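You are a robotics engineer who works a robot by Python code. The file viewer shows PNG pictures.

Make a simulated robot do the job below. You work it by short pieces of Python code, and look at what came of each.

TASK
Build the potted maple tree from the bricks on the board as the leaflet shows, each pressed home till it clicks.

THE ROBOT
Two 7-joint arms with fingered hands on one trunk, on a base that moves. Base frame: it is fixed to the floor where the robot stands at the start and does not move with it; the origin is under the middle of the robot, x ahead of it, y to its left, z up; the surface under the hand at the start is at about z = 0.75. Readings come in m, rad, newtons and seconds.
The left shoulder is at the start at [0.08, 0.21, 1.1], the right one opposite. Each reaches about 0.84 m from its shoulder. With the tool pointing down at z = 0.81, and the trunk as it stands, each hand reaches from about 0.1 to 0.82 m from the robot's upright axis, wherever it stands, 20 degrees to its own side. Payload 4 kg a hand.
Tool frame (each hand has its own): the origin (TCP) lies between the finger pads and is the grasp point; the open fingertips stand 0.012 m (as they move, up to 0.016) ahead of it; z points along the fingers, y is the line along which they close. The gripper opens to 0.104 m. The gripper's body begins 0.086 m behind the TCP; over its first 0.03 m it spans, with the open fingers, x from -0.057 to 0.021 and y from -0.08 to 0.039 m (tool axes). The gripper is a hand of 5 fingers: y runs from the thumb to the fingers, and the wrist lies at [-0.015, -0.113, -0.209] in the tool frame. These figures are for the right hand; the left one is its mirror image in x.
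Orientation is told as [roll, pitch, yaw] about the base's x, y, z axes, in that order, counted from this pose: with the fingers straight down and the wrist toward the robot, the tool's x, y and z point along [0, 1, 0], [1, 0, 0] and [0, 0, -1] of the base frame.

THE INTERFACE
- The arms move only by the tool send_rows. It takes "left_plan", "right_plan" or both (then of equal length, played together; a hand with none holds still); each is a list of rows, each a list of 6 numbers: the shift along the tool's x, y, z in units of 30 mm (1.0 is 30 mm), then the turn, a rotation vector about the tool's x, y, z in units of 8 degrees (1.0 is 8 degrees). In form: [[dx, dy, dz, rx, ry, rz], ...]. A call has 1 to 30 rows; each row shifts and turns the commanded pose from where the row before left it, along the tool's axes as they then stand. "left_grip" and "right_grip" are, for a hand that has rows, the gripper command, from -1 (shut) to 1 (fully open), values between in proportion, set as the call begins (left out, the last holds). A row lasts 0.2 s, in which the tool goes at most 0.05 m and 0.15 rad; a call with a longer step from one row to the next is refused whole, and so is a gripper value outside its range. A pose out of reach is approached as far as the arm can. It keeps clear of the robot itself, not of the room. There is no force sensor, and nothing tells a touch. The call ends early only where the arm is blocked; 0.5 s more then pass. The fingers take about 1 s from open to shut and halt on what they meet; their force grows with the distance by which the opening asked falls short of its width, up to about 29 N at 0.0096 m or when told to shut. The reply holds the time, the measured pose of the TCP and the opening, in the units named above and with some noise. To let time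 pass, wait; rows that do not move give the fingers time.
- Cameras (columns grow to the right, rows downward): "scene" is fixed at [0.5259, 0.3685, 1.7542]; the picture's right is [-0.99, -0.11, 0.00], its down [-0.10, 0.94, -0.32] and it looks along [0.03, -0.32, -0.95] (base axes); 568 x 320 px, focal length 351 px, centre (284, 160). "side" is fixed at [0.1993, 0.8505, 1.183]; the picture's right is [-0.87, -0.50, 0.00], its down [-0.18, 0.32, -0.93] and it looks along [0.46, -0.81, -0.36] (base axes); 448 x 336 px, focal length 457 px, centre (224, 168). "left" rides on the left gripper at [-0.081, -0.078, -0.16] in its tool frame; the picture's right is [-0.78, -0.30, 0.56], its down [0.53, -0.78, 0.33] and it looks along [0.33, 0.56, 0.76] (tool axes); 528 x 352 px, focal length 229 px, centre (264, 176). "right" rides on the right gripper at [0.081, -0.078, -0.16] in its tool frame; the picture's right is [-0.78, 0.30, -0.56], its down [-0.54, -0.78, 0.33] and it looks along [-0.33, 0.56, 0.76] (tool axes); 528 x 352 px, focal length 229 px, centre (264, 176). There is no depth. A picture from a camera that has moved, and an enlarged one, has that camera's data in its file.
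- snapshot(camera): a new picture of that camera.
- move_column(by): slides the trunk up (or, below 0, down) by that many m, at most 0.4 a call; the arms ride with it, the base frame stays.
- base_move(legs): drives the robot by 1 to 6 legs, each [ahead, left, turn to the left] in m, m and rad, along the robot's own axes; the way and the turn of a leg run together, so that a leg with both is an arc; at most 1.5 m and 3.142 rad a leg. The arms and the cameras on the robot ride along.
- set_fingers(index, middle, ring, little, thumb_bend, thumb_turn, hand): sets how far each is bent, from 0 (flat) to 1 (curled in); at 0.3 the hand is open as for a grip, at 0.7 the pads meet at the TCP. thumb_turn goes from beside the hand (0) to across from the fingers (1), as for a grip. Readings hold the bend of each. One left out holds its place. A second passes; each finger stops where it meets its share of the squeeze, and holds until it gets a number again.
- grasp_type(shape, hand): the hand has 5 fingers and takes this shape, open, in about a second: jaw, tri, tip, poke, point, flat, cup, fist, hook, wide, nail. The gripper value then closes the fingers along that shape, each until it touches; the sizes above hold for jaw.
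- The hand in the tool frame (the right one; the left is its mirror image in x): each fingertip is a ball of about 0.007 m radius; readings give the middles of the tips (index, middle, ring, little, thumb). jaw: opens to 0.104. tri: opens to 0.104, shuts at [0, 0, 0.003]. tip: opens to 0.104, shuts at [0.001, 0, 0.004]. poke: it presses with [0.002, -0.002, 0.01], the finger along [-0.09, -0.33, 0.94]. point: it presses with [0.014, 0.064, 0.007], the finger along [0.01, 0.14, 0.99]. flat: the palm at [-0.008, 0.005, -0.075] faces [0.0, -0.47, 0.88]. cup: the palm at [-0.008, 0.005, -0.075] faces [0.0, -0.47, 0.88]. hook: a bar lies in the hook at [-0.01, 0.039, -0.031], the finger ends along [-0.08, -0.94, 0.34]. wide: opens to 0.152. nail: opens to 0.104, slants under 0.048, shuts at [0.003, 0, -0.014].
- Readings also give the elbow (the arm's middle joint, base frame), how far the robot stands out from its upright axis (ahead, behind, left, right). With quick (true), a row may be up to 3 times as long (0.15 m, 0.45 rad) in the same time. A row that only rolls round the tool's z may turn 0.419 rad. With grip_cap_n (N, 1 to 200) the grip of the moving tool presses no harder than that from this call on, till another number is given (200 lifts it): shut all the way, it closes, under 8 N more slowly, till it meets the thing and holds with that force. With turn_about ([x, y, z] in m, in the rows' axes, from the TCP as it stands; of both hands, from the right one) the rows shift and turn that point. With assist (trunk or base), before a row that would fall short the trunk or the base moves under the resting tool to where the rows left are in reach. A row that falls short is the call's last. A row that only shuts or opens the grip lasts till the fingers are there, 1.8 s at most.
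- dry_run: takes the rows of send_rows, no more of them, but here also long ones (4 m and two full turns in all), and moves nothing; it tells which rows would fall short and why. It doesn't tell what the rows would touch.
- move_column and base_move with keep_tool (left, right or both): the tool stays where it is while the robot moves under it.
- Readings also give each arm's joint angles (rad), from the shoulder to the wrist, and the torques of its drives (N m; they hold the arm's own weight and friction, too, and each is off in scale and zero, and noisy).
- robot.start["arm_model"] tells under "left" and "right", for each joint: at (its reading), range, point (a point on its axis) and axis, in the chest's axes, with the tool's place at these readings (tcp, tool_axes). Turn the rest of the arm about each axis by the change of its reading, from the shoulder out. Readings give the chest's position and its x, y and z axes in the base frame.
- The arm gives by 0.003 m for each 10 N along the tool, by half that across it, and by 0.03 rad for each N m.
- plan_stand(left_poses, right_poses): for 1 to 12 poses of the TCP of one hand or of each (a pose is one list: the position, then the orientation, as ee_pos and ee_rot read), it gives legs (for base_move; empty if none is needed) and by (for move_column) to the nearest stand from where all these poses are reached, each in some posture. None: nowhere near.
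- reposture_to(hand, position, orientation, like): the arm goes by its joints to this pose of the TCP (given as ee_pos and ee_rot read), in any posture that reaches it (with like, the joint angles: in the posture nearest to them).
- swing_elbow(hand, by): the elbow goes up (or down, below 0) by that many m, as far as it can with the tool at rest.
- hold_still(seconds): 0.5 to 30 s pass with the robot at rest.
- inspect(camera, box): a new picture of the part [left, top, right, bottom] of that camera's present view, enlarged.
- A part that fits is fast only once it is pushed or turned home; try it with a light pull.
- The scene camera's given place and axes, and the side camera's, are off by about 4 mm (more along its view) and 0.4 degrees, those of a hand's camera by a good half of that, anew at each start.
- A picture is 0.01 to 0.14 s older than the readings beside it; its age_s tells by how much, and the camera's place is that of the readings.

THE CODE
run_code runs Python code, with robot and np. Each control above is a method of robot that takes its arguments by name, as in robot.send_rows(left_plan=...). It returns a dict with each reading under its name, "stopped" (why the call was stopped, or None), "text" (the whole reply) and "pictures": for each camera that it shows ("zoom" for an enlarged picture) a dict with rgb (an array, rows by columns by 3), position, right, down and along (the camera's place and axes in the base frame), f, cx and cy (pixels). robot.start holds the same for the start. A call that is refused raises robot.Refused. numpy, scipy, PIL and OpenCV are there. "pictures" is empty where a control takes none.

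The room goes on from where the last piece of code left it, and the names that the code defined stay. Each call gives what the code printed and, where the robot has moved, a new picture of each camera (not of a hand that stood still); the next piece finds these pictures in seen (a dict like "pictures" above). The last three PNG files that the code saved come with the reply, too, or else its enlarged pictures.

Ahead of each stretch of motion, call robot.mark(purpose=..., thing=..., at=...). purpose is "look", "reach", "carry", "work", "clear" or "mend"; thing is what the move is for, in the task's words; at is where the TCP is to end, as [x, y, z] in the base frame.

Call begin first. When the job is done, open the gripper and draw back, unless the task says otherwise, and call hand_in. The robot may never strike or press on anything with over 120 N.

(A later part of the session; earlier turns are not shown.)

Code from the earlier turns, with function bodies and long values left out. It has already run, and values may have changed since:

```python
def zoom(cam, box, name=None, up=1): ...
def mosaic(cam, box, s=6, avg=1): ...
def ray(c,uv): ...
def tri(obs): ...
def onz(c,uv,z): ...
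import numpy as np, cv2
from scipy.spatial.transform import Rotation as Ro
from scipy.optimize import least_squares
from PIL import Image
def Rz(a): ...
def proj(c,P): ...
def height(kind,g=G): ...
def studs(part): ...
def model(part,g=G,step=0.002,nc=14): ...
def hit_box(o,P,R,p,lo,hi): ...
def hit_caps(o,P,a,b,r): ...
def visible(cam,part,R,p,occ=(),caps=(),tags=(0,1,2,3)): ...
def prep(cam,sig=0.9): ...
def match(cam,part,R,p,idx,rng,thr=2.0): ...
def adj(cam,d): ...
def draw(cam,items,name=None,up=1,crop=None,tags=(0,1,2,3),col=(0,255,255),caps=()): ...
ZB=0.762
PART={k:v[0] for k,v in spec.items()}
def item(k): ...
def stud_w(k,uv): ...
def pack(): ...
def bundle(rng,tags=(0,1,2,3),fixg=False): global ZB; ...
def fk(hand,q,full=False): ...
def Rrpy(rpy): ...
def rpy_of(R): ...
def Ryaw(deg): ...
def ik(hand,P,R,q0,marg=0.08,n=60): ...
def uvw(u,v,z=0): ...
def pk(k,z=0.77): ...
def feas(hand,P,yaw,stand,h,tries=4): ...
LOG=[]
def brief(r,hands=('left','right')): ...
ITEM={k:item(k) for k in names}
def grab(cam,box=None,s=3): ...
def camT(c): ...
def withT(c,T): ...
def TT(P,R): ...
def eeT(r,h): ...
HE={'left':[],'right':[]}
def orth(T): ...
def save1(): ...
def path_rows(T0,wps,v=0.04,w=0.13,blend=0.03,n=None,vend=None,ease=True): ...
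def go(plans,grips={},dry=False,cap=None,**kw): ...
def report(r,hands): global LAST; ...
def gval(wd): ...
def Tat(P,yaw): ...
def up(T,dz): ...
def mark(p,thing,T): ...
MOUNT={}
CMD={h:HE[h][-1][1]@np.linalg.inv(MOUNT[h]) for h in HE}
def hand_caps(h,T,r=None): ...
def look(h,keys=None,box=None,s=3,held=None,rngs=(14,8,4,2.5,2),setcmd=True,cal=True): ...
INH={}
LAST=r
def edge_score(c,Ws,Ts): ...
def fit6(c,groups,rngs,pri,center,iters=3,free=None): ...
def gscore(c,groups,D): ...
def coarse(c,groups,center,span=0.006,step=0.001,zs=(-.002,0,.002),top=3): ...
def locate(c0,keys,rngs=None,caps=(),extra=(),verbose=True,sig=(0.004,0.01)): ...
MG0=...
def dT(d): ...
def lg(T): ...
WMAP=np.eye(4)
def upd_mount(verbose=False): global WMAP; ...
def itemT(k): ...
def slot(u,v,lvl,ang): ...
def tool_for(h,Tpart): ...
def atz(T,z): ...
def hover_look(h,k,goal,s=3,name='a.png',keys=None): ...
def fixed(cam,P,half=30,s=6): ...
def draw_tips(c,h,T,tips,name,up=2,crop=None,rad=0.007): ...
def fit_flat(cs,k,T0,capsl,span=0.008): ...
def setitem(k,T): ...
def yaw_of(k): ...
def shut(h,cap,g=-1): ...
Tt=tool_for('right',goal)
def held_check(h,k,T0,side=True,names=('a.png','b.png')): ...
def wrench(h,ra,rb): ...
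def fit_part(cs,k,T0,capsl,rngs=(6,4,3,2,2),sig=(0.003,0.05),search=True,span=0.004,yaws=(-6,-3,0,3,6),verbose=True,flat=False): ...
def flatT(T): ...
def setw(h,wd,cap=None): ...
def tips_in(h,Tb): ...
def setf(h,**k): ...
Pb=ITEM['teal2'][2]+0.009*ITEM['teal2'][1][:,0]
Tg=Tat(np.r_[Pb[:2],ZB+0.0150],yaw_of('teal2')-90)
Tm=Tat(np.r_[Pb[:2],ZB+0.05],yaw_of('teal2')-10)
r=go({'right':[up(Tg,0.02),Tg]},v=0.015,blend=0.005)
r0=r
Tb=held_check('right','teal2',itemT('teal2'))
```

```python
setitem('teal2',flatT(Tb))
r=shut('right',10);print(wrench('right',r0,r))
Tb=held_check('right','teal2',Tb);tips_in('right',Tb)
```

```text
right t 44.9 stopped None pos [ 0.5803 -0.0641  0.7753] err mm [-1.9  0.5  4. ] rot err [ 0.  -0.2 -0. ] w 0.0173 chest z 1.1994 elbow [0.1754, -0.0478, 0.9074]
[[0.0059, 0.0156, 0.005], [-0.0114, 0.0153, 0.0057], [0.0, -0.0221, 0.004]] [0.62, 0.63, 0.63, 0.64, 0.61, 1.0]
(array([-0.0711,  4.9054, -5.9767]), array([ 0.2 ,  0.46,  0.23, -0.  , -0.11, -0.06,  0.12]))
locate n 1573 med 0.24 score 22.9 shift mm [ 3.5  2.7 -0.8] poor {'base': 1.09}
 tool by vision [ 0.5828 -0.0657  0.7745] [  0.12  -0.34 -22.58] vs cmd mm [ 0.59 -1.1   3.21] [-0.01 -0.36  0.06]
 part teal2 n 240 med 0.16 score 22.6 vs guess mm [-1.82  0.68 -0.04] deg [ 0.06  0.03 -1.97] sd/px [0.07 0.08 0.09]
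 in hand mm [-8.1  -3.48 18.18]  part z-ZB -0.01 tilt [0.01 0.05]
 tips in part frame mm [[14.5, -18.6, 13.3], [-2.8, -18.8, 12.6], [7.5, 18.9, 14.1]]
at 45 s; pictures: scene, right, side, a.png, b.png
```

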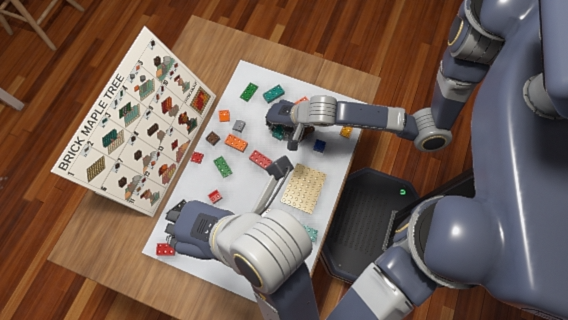

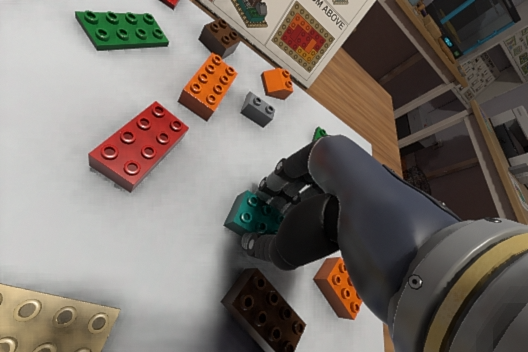

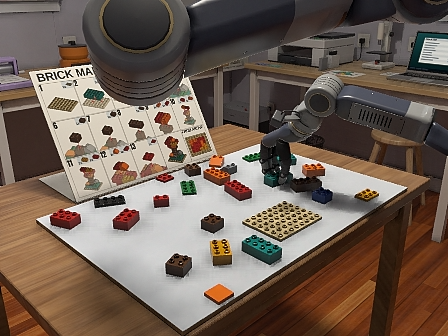

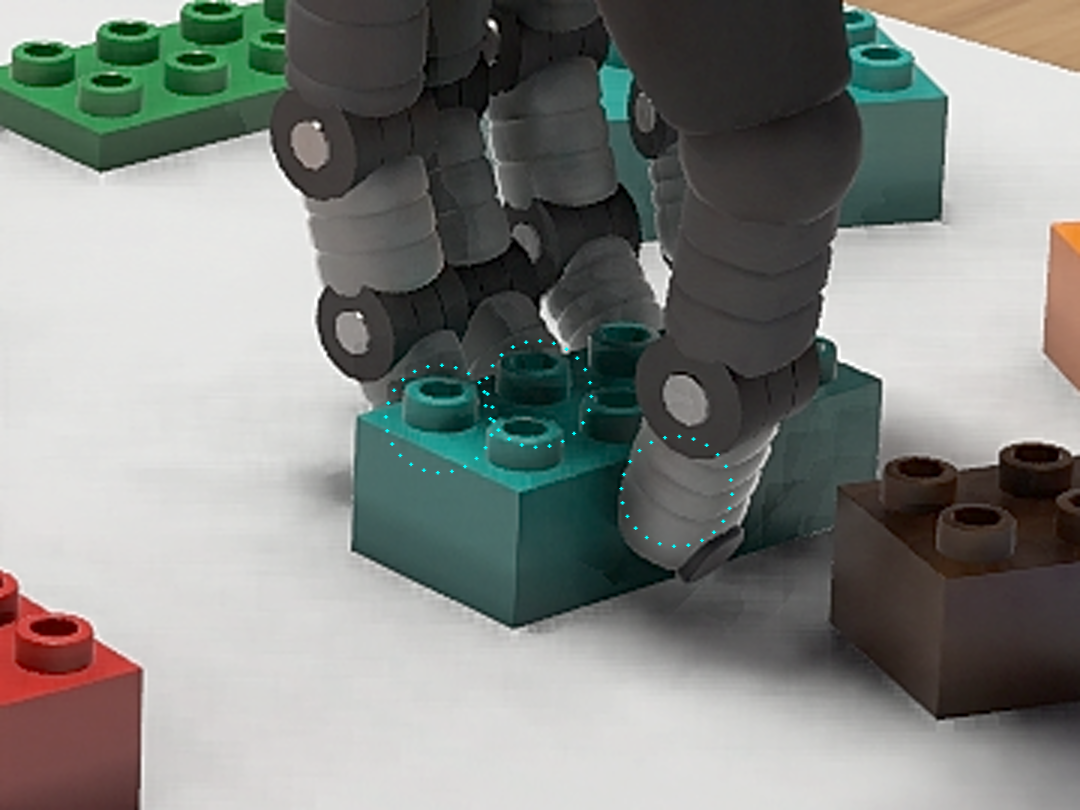

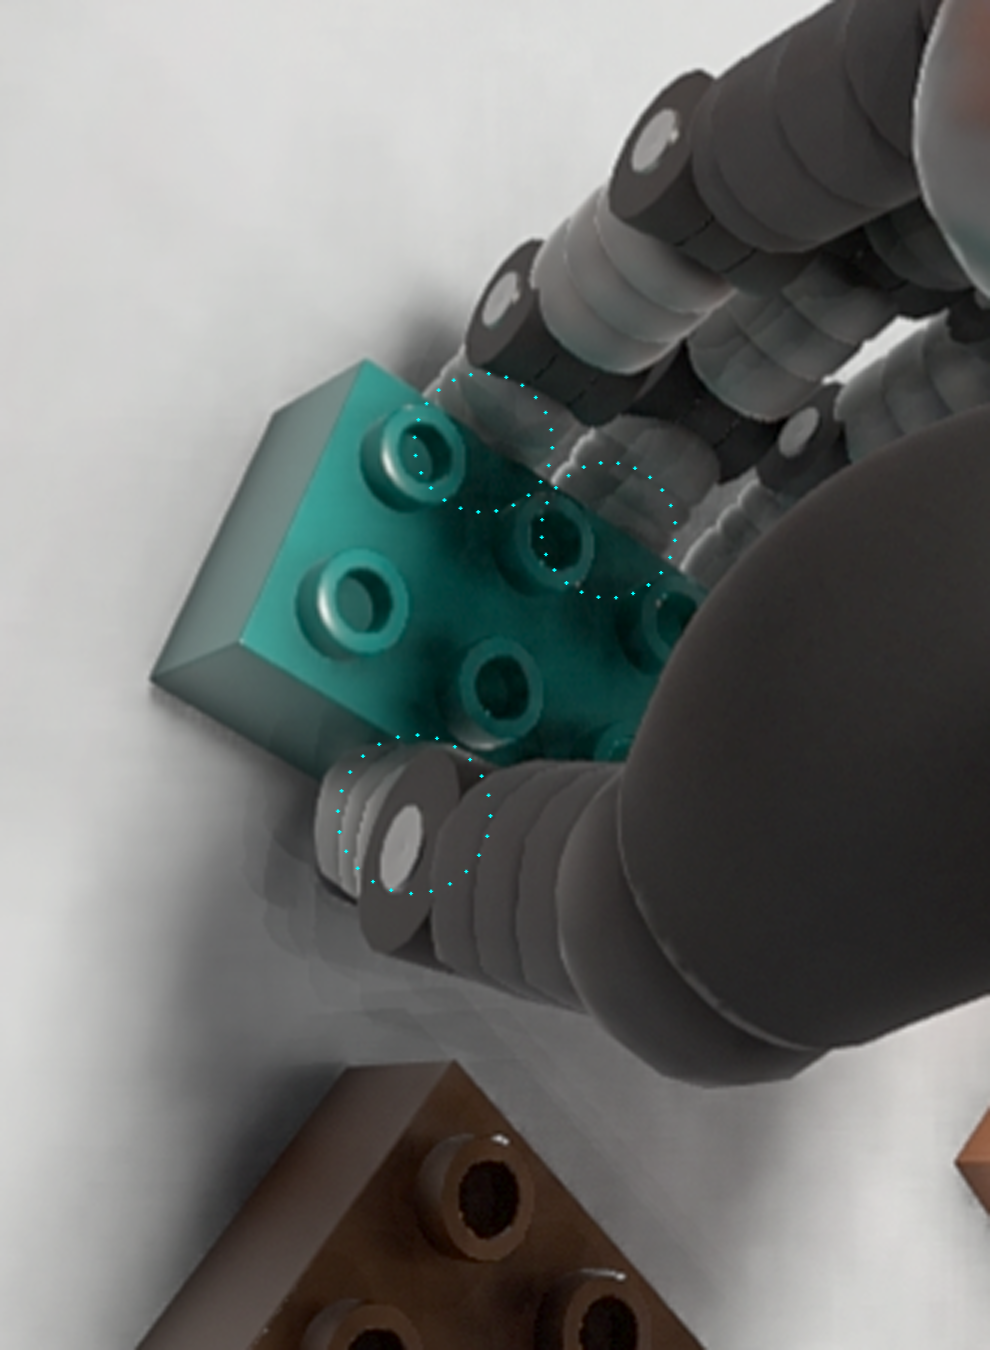

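```python
for dz in (0.006,0.004):
    r=go({'right':[up(CMD['right'],dz)]},v=0.006,ease=False)
    print(np.array(r['right_fingertips'])[[0,1,4]].tolist(),r['right_bend'],wrench('right',r0,r))
    Tb=held_check('right','teal2',up(Tb,0.001));tips_in('right',Tb)
```

```text
right t 45.6 stopped None pos [ 0.5786 -0.0639  0.7778] err mm [-3.6  0.7  0.5] rot err [-0.1  0.1  0.1] w 0.0161 chest z 1.1994 elbow [0.1783, -0.0521, 0.9055]
[[0.0064, 0.0155, 0.0036], [-0.0113, 0.0133, 0.0055], [0.0004, -0.022, 0.0033]] [0.63, 0.65, 0.68, 0.69, 0.6, 1.0] (array([-0.8007, -0.6392, -1.322 ]), array([-0.33, -0.36,  0.08,  0.08, -0.07, -0.04,  0.11]))
locate n 1619 med 0.24 score 22.9 shift mm [ 3.4  2.2 -0.8] poor {'base': 1.07}
 tool by vision [ 0.5814 -0.0661  0.7779] [ -0.04   0.02 -22.61] vs cmd mm [-0.76 -1.45  0.68] [-0.03  0.03  0.03]
 part teal2 n 243 med 0.14 score 22.7 vs guess mm [-3.52  1.34 -0.57] deg [ 0.55  1.01 -8.41] sd/px [0.07 0.08 0.09]
 in hand mm [-7.32 -6.01 21.28]  part z-ZB 0.42 tilt [ 0.98 -0.57]
 tips in part frame mm [[17.2, -18.5, 18.0], [-0.6, -19.4, 16.2], [4.8, 17.4, 17.6]]
right t 46.2 stopped None pos [ 0.5792 -0.0637  0.7833] err mm [-3.   0.9  2. ] rot err [-0.3  0.1  0.2] w 0.0157 chest z 1.1992 elbow [0.182, -0.0551, 0.9056]
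[[0.0064, 0.0155, 0.0036], [-0.0117, 0.013, 0.0045], [0.0019, -0.0222, 0.0046]] [0.64, 0.65, 0.69, 0.7, 0.61, 1.0] (array([-1.4993,  0.6907, -2.8785]), array([ 0.08,  0.92,  0.6 , -0.04, -0.11, -0.06,  0.11]))
locate n 1642 med 0.24 score 22.8 shift mm [ 2.8  1.5 -0.8] poor {'base': 1.11}
 tool by vision [ 0.5818 -0.0659  0.7819] [ -0.24  -0.06 -22.54] vs cmd mm [-0.38 -1.24  0.6 ] [-0.24  0.03  0.1 ]
 part teal2 n 229 med 0.19 score 20.3 vs guess mm [0.84 0.52 0.58] deg [ 2.68 -0.03  1.55] sd/px [0.08 0.1  0.08]
 in hand mm [-6.76 -5.75 23.63]  part z-ZB 1.99 tilt [ 1.   -3.22]
 tips in part frame mm [[17.0, -18.2, 20.2], [-1.3, -18.4, 20.1], [6.9, 18.4, 17.9]]
at 46 s; pictures: scene, right, side, a.png, b.png
```

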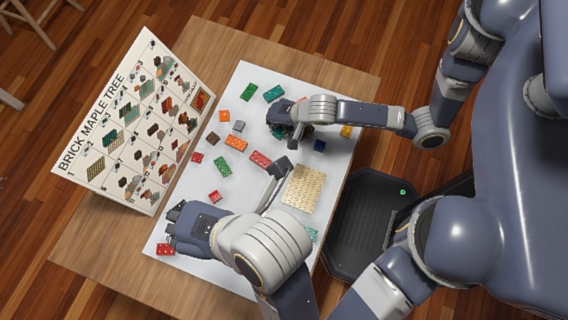

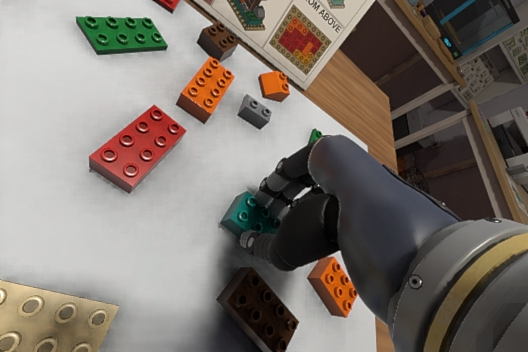

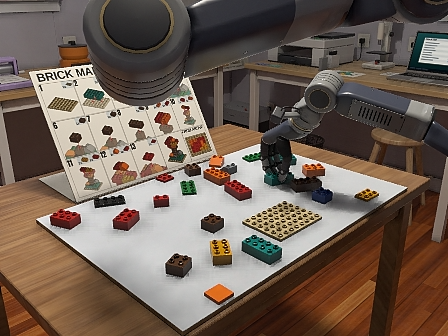

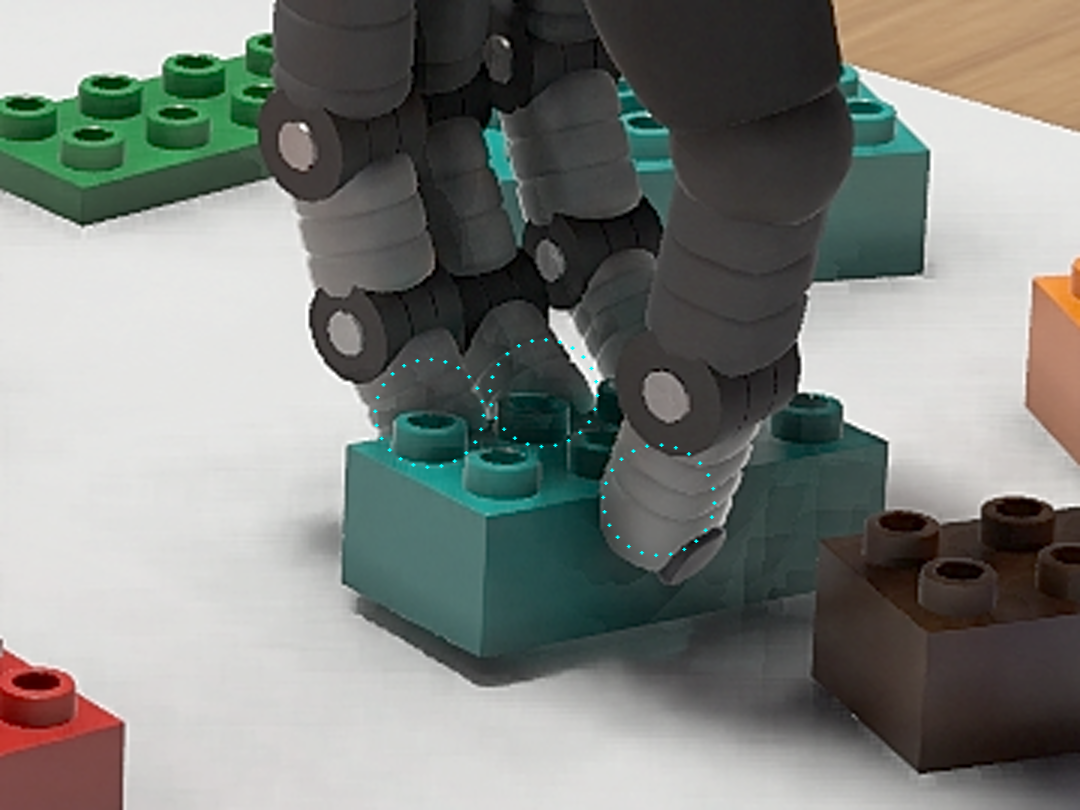

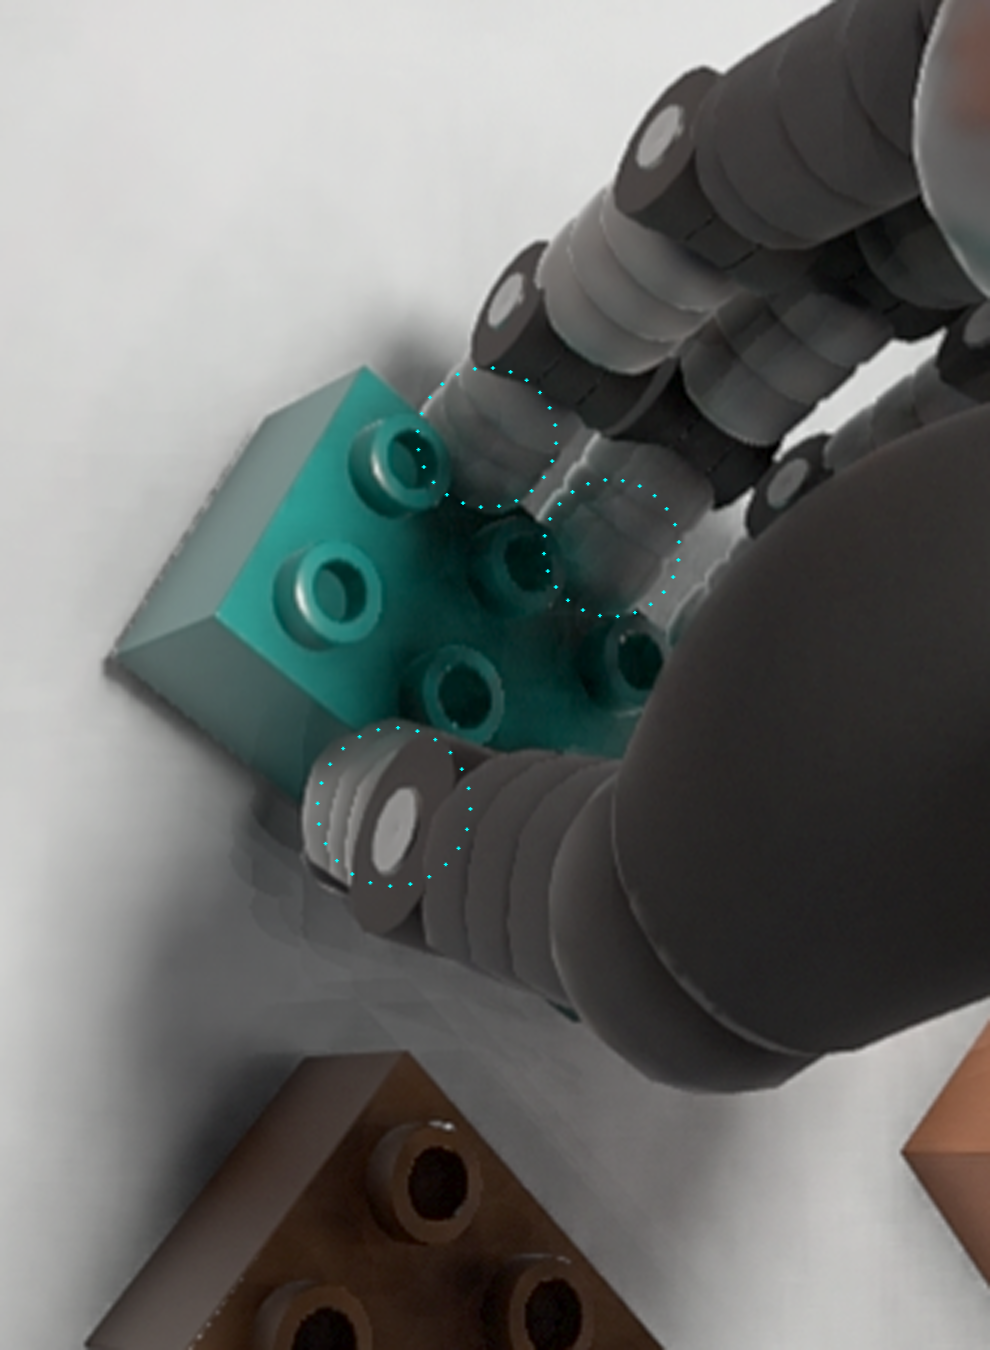

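```python
r=go({'right':[up(CMD['right'],0.008)]},v=0.008,ease=False)
print(np.array(r['right_fingertips'])[[0,1,4]].tolist(),r['right_bend'],wrench('right',r0,r))
Tb=held_check('right','teal2',up(Tb,0.004));tips_in('right',Tb)
```

```text
right t 46.9 stopped None pos [ 0.5796 -0.0637  0.79  ] err mm [-2.6  0.9  0.7] rot err [-0.   0.1  0.1] w 0.0157 chest z 1.1993 elbow [0.1826, -0.0515, 0.9051]
[[0.0064, 0.0155, 0.0036], [-0.011, 0.0131, 0.005], [0.0018, -0.0218, 0.0024]] [0.64, 0.65, 0.69, 0.7, 0.61, 1.0] (array([-0.2798, -0.4627, -0.2655]), array([ 0.25,  1.16,  0.37, -0.17, -0.05, -0.01, -0.01]))
locate n 1741 med 0.24 score 22.9 shift mm [ 3.1  2.6 -0.8] poor {'base': 1.05}
 tool by vision [ 0.5822 -0.0646  0.789 ] [  0.05   0.05 -22.6 ] vs cmd mm [ 0.05  0.07 -0.3 ] [0.07 0.02 0.04]
 part teal2 n 242 med 0.18 score 22.3 vs guess mm [0.29 1.46 2.24] deg [ 0.77  0.15 -0.24] sd/px [0.07 0.08 0.08]
 in hand mm [-6.8  -5.88 24.47]  part z-ZB 8.23 tilt [ 1.13 -4.  ]
 tips in part frame mm [[17.3, -18.1, 21.0], [-0.3, -18.4, 20.5], [7.1, 18.1, 20.8]]
at 47 s; pictures: scene, right, side, a.png, b.png
```

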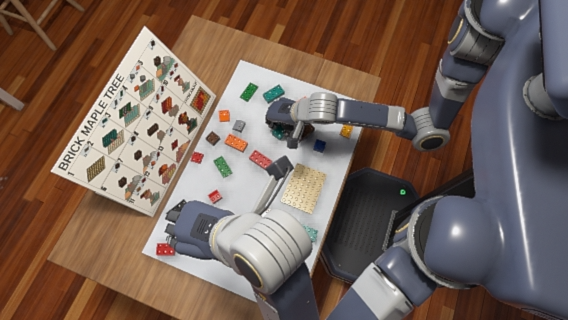

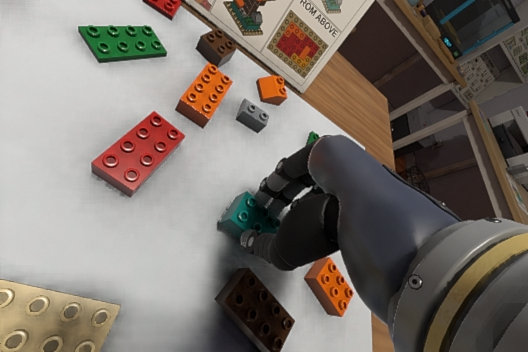

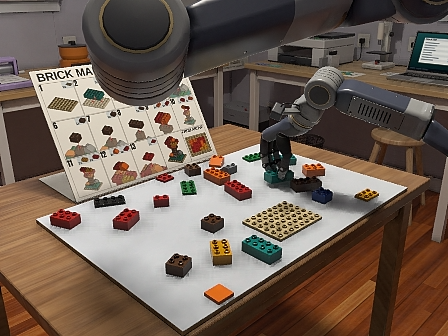

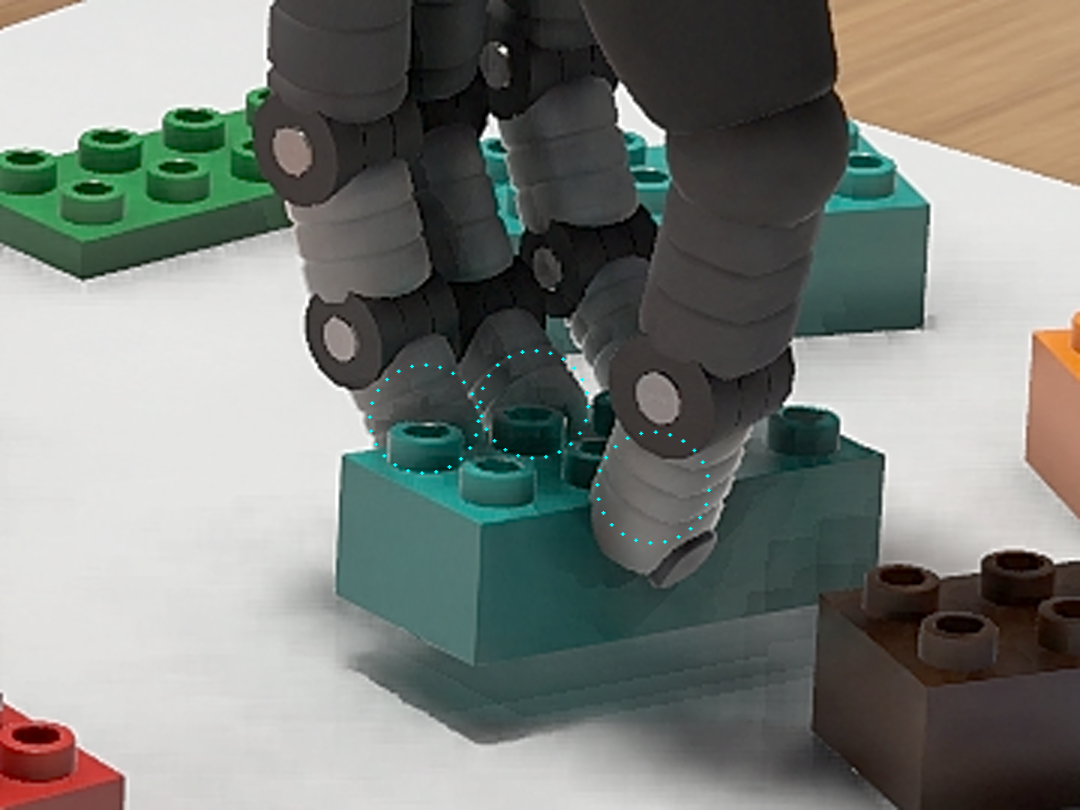

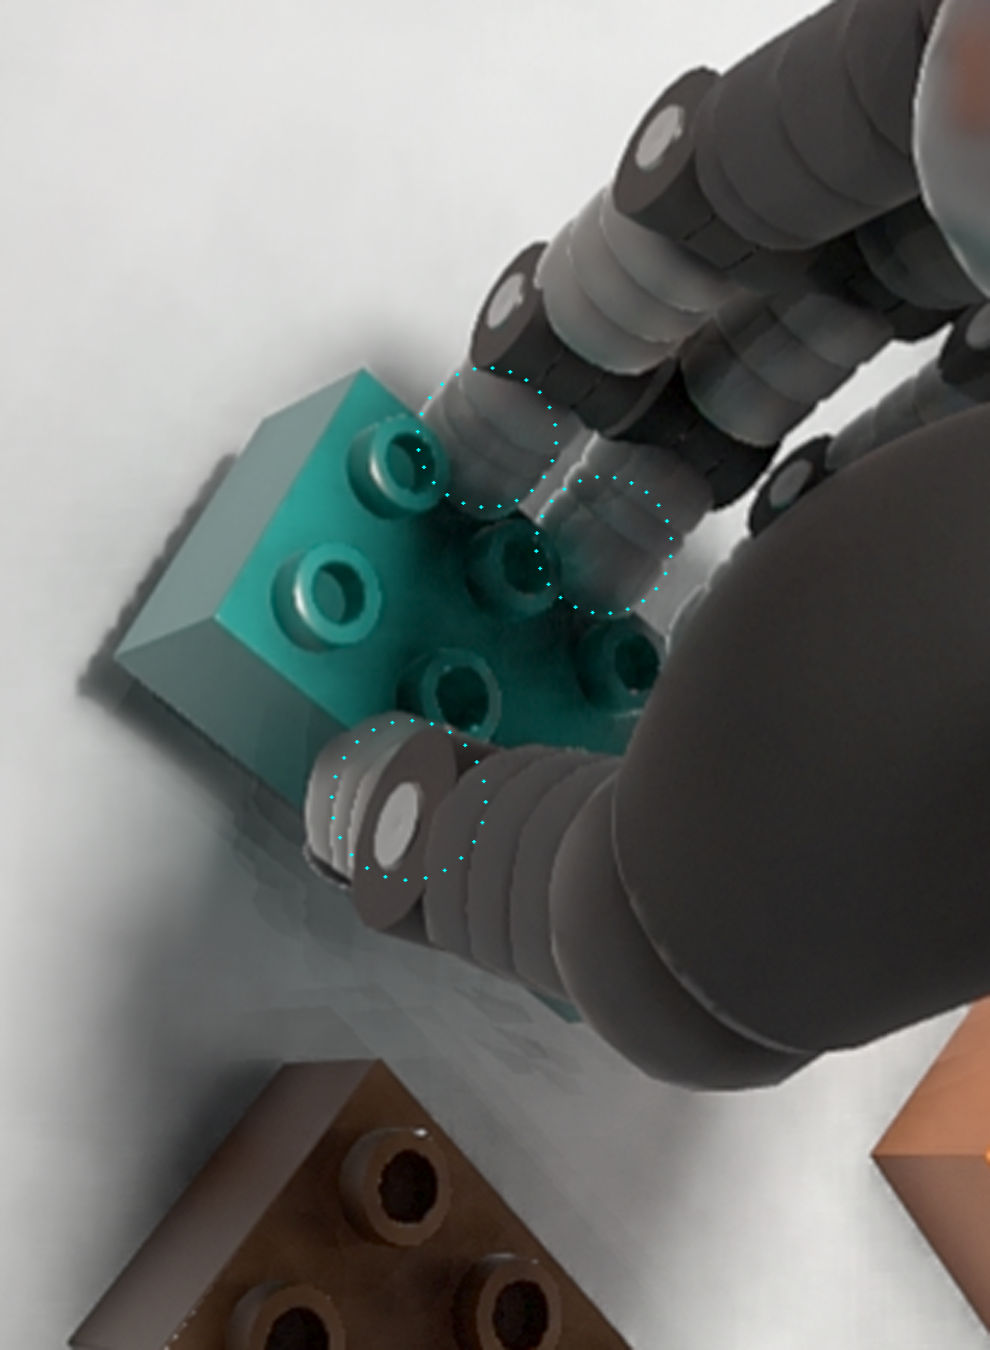

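```python
r=robot.hold_still(seconds=1.5);LOG.append(r);report(r,['right'])
print(np.array(r['right_fingertips']).tolist(),r['right_bend'])
Tb=held_check('right','teal2',Tb);tips_in('right',Tb)
c=fixed('side',Tb[:3,3]+[0,0,.012],14);Image.fromarray((255*(c['rgb']/255.)**0.6).astype(np.uint8)).resize((c['rgb'].shape[1]*6,c['rgb'].shape[0]*6),Image.LANCZOS).save('a.png')
```

```text
right t 48.4 stopped None pos [ 0.5796 -0.0639  0.79  ] err mm [-2.6  0.7  0.7] rot err [-0.   0.1  0.1] w 0.0157 chest z 1.1993 elbow [0.1826, -0.0515, 0.9051]
[[0.0064, 0.0155, 0.0036], [-0.011, 0.0131, 0.005], [-0.0278, 0.0091, 0.0003], [-0.0431, 0.0079, -0.0121], [0.0018, -0.0218, 0.0024]] [0.64, 0.65, 0.69, 0.7, 0.61, 1.0]
locate n 1743 med 0.25 score 22.9 shift mm [ 3.   2.5 -0.8] poor {'base': 0.93}
 tool by vision [ 0.5823 -0.0649  0.789 ] [  0.06   0.04 -22.61] vs cmd mm [ 0.08 -0.24 -0.26] [0.07 0.02 0.04]
 part teal2 n 243 med 0.17 score 22.4 vs guess mm [-0.01 -0.23  0.19] deg [-0.02 -0.02 -0.01] sd/px [0.07 0.08 0.07]
 in hand mm [-6.75 -5.95 24.32]  part z-ZB 8.42 tilt [ 1.11 -3.98]
 tips in part frame mm [[17.2, -18.1, 20.9], [-0.4, -18.4, 20.3], [7.1, 18.1, 20.7]]
at 48 s; pictures: scene, side, b.png, a.png
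```

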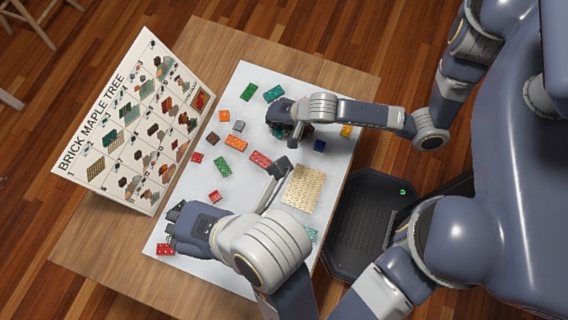

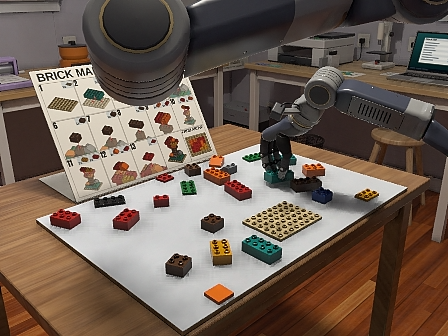

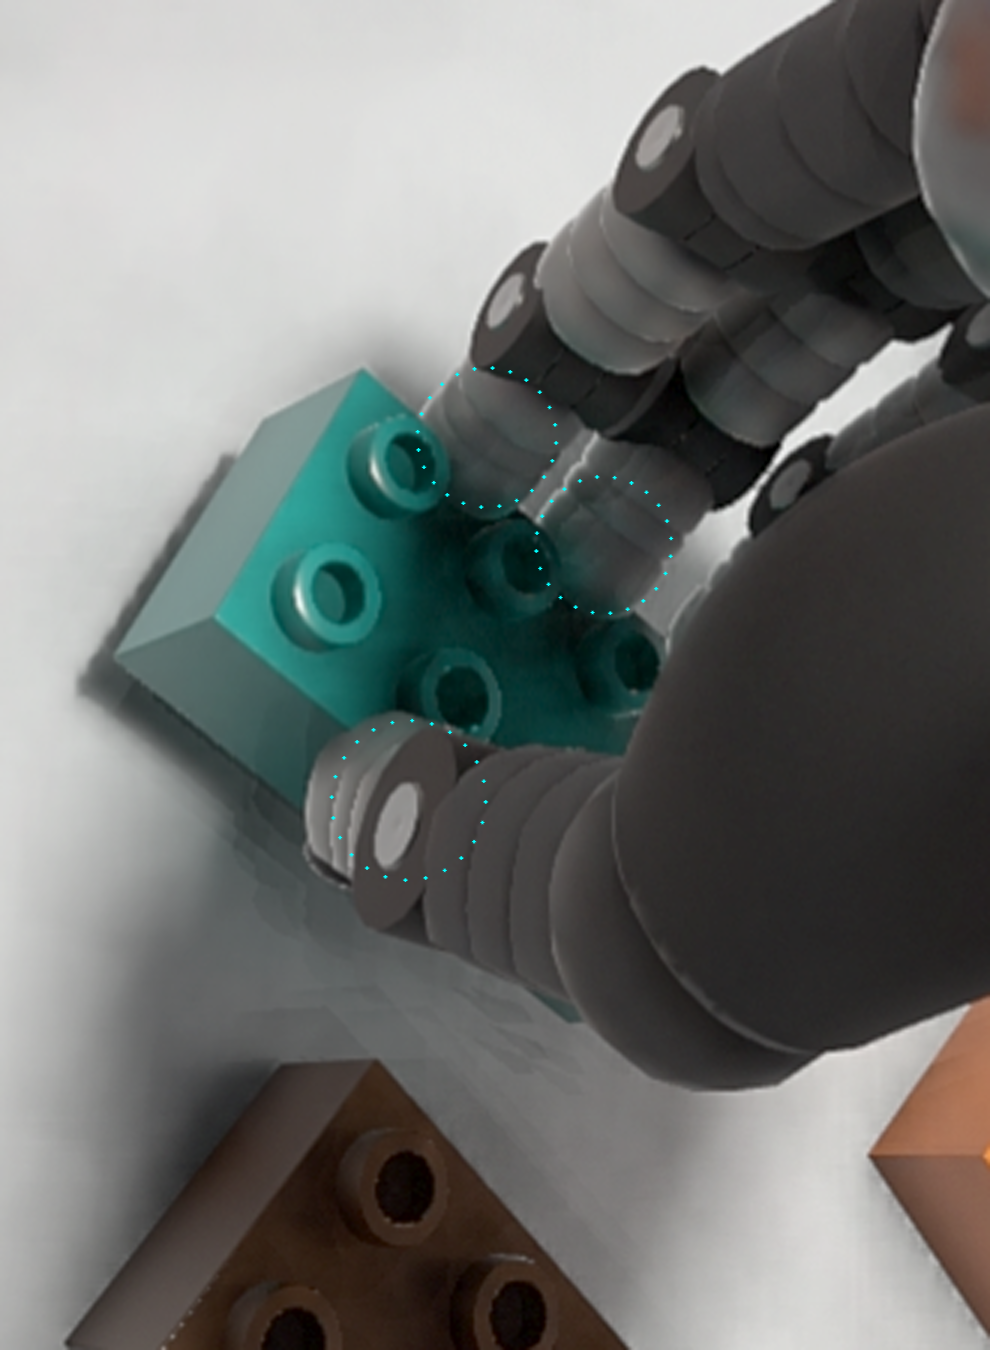

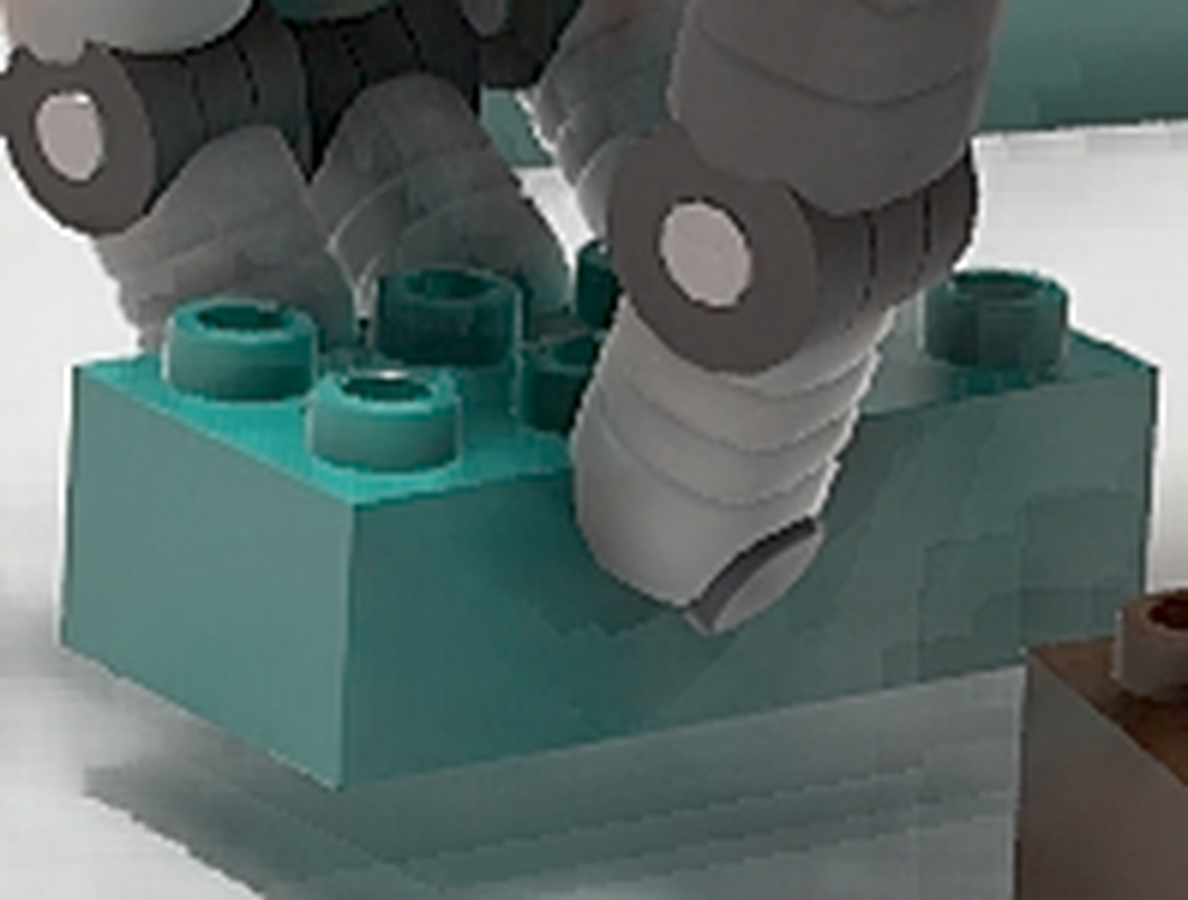

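```python
def upd_mount(verbose=False):
    global WMAP
    C=TT([0.6,0.1,0.76],np.eye(3));Ci=np.linalg.inv(C)
    def un(x):
        W=C@dT(np.r_[x[:3],0,0,x[3]])@Ci
        return W,{h:(MG0[h]@dT(x[4+12*i:10+12*i]),MG0[h]@dT(x[10+12*i:16+12*i])) for i,h in enumerate(('left','right'))}
    s=np.r_[[0.001]*3,[0.002]*3]
    def res(x):
        W,Ms=un(x);o=[(x[:4]-[0,0,0.0035,0])/[0.003,0.003,0.0001,0.004]]
        for i,h in enumerate(('left','right')):
            M,Mg=Ms[h];Mi=np.linalg.inv(M)
            o+=[x[4+12*i:10+12*i]/np.r_[0.003,0.003,0.006,[0.005]*3],x[10+12*i:16+12*i]/np.r_[[0.0003]*3,[0.002]*3]]
            for g,f,e in HE[h][-40:]:
                Ti=np.linalg.inv(W@f@Mi)
                o+=[lg(Ti@e)/s,lg(Ti@g@np.linalg.inv(Mg))/s]
        return np.concatenate(o)
    so=least_squares(res,np.r_[0,0,0.0035,np.zeros(25)],x_scale=0.001,loss='soft_l1',f_scale=2)
    WMAP,Ms=un(so.x)
    for h in Ms:
        new=Ms[h][0]
        CMD[h]=CMD[h]@MOUNT[h]@np.linalg.inv(new)
        if h in INH: INH[h]=new@np.linalg.inv(MOUNT[h])@INH[h]
        MOUNT[h]=new
    if verbose:print('map->base',so.x[:4],{h:MOUNT[h][:3,3] for h in MOUNT},'rms',np.sqrt(np.mean(so.fun**2)))
upd_mount(True);print(INH['right'])
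def report(r,hands):
    global LAST
    LAST=r
    for h in hands:
        e=np.linalg.inv(WMAP)@eeT(r,h)
        print(h,'t',r['clock'],'stopped',r['stopped'],'pos',e[:3,3],'err mm',((e[:3,3]-CMD[h][:3,3])*1000).round(1),'rot err',np.degrees(Ro.from_matrix(e[:3,:3]@CMD[h][:3,:3].T).as_rotvec()).round(1),'w',r[h+'_gripper_width'],'chest z',r['chest position'][2],'elbow',r[h+'_elbow'])
del ITEM['teal2']
goal=slot(3,4,1,180);Tt=tool_for('right',goal);print(Tt[:3,3],np.degrees(rpy_of(Tt[:3,:3])))
wp=[up(CMD['right'],0.035),up(Tt,0.04),up(Tt,0.009)]
go({'right':wp},v=0.025,blend=0.015,dry=True)
mark('carry','teal 2x4 brick',Tt)
r=go({'right':wp},v=0.025,blend=0.015)
Tb=hover_look('right','teal2',goal)
print(INH['right'][:3,3])
z=zoom('side',[245,170,320,226],'b.png',2)
```

```text
map->base [-0.0028  0.001   0.0035 -0.0001] {'left': array([-0.082 , -0.0777, -0.1615]), 'right': array([ 0.0841, -0.0838, -0.1653])} rms 0.5614413299942363
[[ 0.9873  0.1488 -0.0556 -0.0067]
 [ 0.1513 -0.9875  0.0439 -0.0061]
 [-0.0484 -0.0517 -0.9975  0.0215]
 [ 0.      0.      0.      1.    ]]
[0.518  0.1208 0.784 ] [-3.1907 -2.5155 -7.6456]
12 rows; every row is in reach
right fingertips at the last pose, as now bent (base frame): [[0.53, 0.126, 0.793], [0.526, 0.11, 0.793], [0.519, 0.094, 0.798], [0.516, 0.08, 0.811], [0.494, 0.127, 0.792]]
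right t 51.1 stopped None pos [0.5178 0.1212 0.7929] err mm [-0.2  0.4 -0.1] rot err [ 0.   0.3 -0. ] w 0.0157 chest z 1.1993 elbow [0.1892, -0.0622, 0.9057]
locate n 2031 med 0.27 score 23.0 shift mm [ 2.7  1.2 -0.9] poor {}
 tool by vision [0.5175 0.1205 0.7935] [-3.14 -2.22 -7.71] vs cmd mm [-0.52 -0.34  0.51] [ 0.08  0.28 -0.07]
 part teal2 n 90 med 0.14 score 21.0 vs guess mm [-0.07  0.37  0.39] deg [ 0.39 -0.07 -0.05] sd/px [0.33 0.35 0.74]
 part in goal frame mm [-0.13  0.7   9.92] deg [ 0.34 -0.39 -0.11]
[-0.0064 -0.0062  0.0211]
at 51 s; pictures: scene, right, side, a.png, b.png
```

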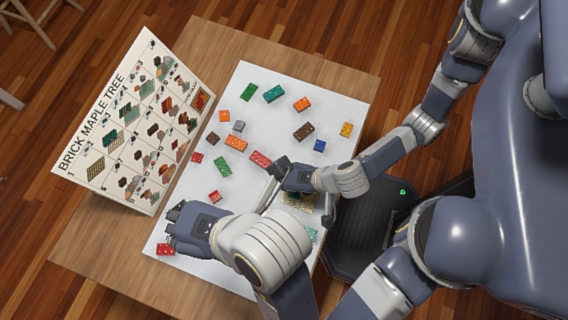

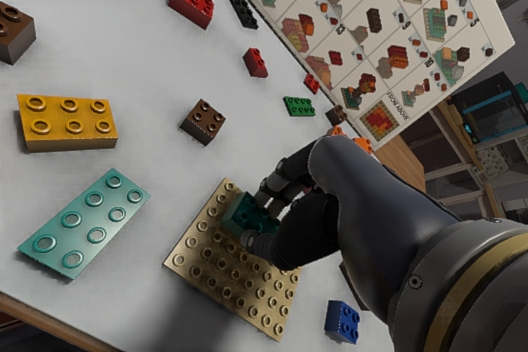

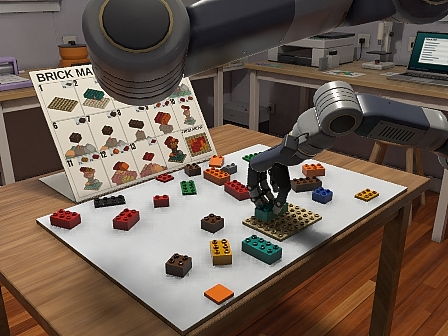

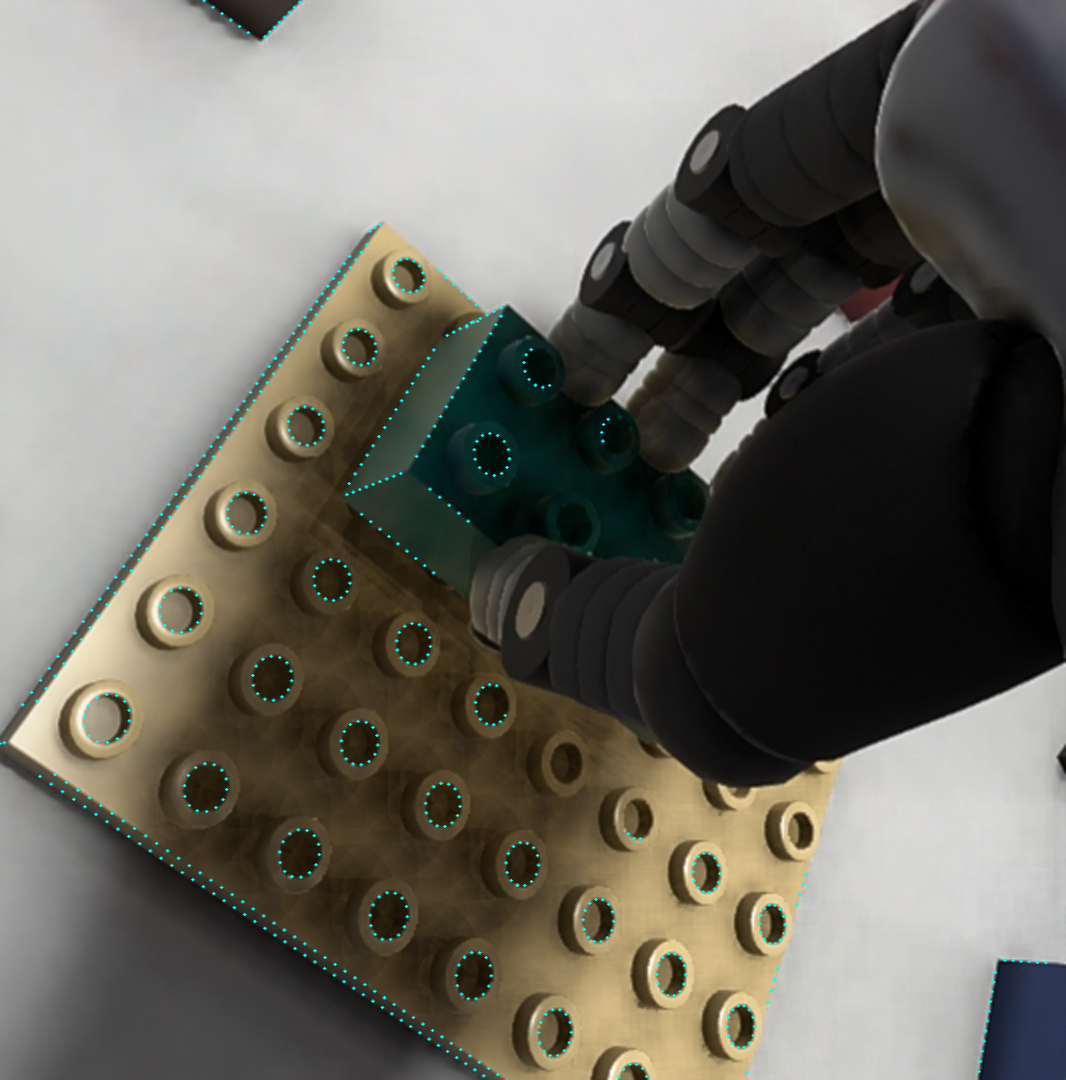

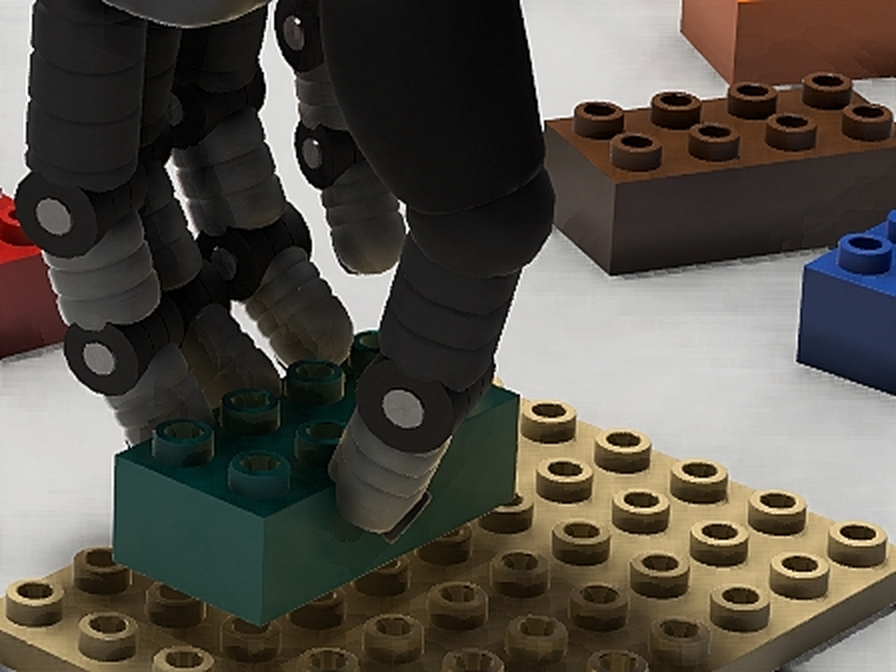

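```python
def measure(h,k,goal,T0=None,setcmd=False,side=True,search=True,cal=False,name='a.png',yaws=(-3,0,3)):
    cf=look(h,held=k if k not in ITEM else None,keys=[j for j in ITEM if j!=k],setcmd=setcmd,cal=cal)
    Tt_=camT(cf)@np.linalg.inv(MOUNT[h]);caps=hand_caps(h,Tt_)
    if T0 is None:T0=Tt_@INH[h]
    cams=[cf];cs=fixed('side',T0[:3,3]+[0,0,.01],28)
    if side:cams.append(cs)
    Tb=fit_part(cams,k,T0,[caps]*len(cams),search=search,span=0.003,yaws=yaws)
    INH[h]=np.linalg.inv(Tt_)@Tb
    e=np.linalg.inv(goal)@Tb
    print(' => part in goal frame mm',(e[:3,3]*1000).round(2),'deg',np.degrees(Ro.from_matrix(e[:3,:3]).as_rotvec()).round(2),'in hand',(INH[h][:3,3]*1000).round(1))
    c=proj(cf,Tb[:3,3]);its=[(PART[k],Tb[:3,:3],Tb[:3,3])]+[ITEM[j] for j in ITEM if j!=k]
    a=draw(cf,its,caps=caps,crop=[c[0]-180,c[1]-180,c[0]+180,c[1]+180],up=2);b=draw(cs,its,caps=caps,up=2.4)
    Hh=max(a.shape[0],b.shape[0]);pad=lambda im:np.pad(im,((0,Hh-im.shape[0]),(0,0),(0,0)))
    Image.fromarray((255*(np.hstack([pad(a),pad(b)])/255.)**0.7).astype(np.uint8)).save(name)
    return Tb
Tb=measure('right','teal2',goal,setcmd=True)
Tt=tool_for('right',goal)
mark('work','teal 2x4 brick',Tt)
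r0=LAST
r=go({'right':[up(Tt,0.006),Tt]},v=0.003,blend=0.001,ease=False);print(wrench('right',r0,r))
Tb=measure('right','teal2',goal,name='b.png')
```

```text
locate n 2033 med 0.27 score 23.0 shift mm [ 2.5  1.4 -0.8] poor {}
 tool by vision [0.5175 0.1205 0.7935] [-3.15 -2.22 -7.71] vs cmd mm [0. 0. 0.] [-0.  0. -0.]
 part teal2 n 231 med 0.23 score 20.2 vs guess mm [ 0.27 -0.35 -0.59] deg [-0.12  0.12  0.11] sd/px [0.07 0.07 0.08]
 => part in goal frame mm [-0.39  0.34  9.33] deg [ 0.42 -0.24 -0.  ] in hand [-6.6 -5.9 21.7]
right t 52.4 stopped None pos [0.5173 0.1226 0.7882] err mm [-0.5  1.7  4. ] rot err [-0.1 -0.4 -0. ] w 0.0151 chest z 1.1991 elbow [0.1936, -0.0687, 0.9028]
(array([ -0.0139,  -2.0708, -10.3777]), array([-0.66,  0.21, -0.1 , -0.43, -0.1 ,  0.08, -0.14]))
locate n 2020 med 0.31 score 22.8 shift mm [ 3.2  2.3 -1.3] poor {'teal3': 0.75}
 tool by vision [0.5168 0.122  0.7885] [-3.47 -3.09 -7.69] vs cmd mm [-1.01  1.07  4.36] [-0.09 -0.48  0.  ]
 part teal2 n 186 med 0.13 score 19.5 vs guess mm [ 0.74 -1.11 -1.56] deg [ 3.3  10.45 -0.32] sd/px [0.08 0.08 0.1 ]
 => part in goal frame mm [-0.1   0.07  2.76] deg [10.48 -0.27 -0.32] in hand [-7.5 -5.1 23.4]
at 52 s; pictures: scene, right, side, a.png, b.png
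```

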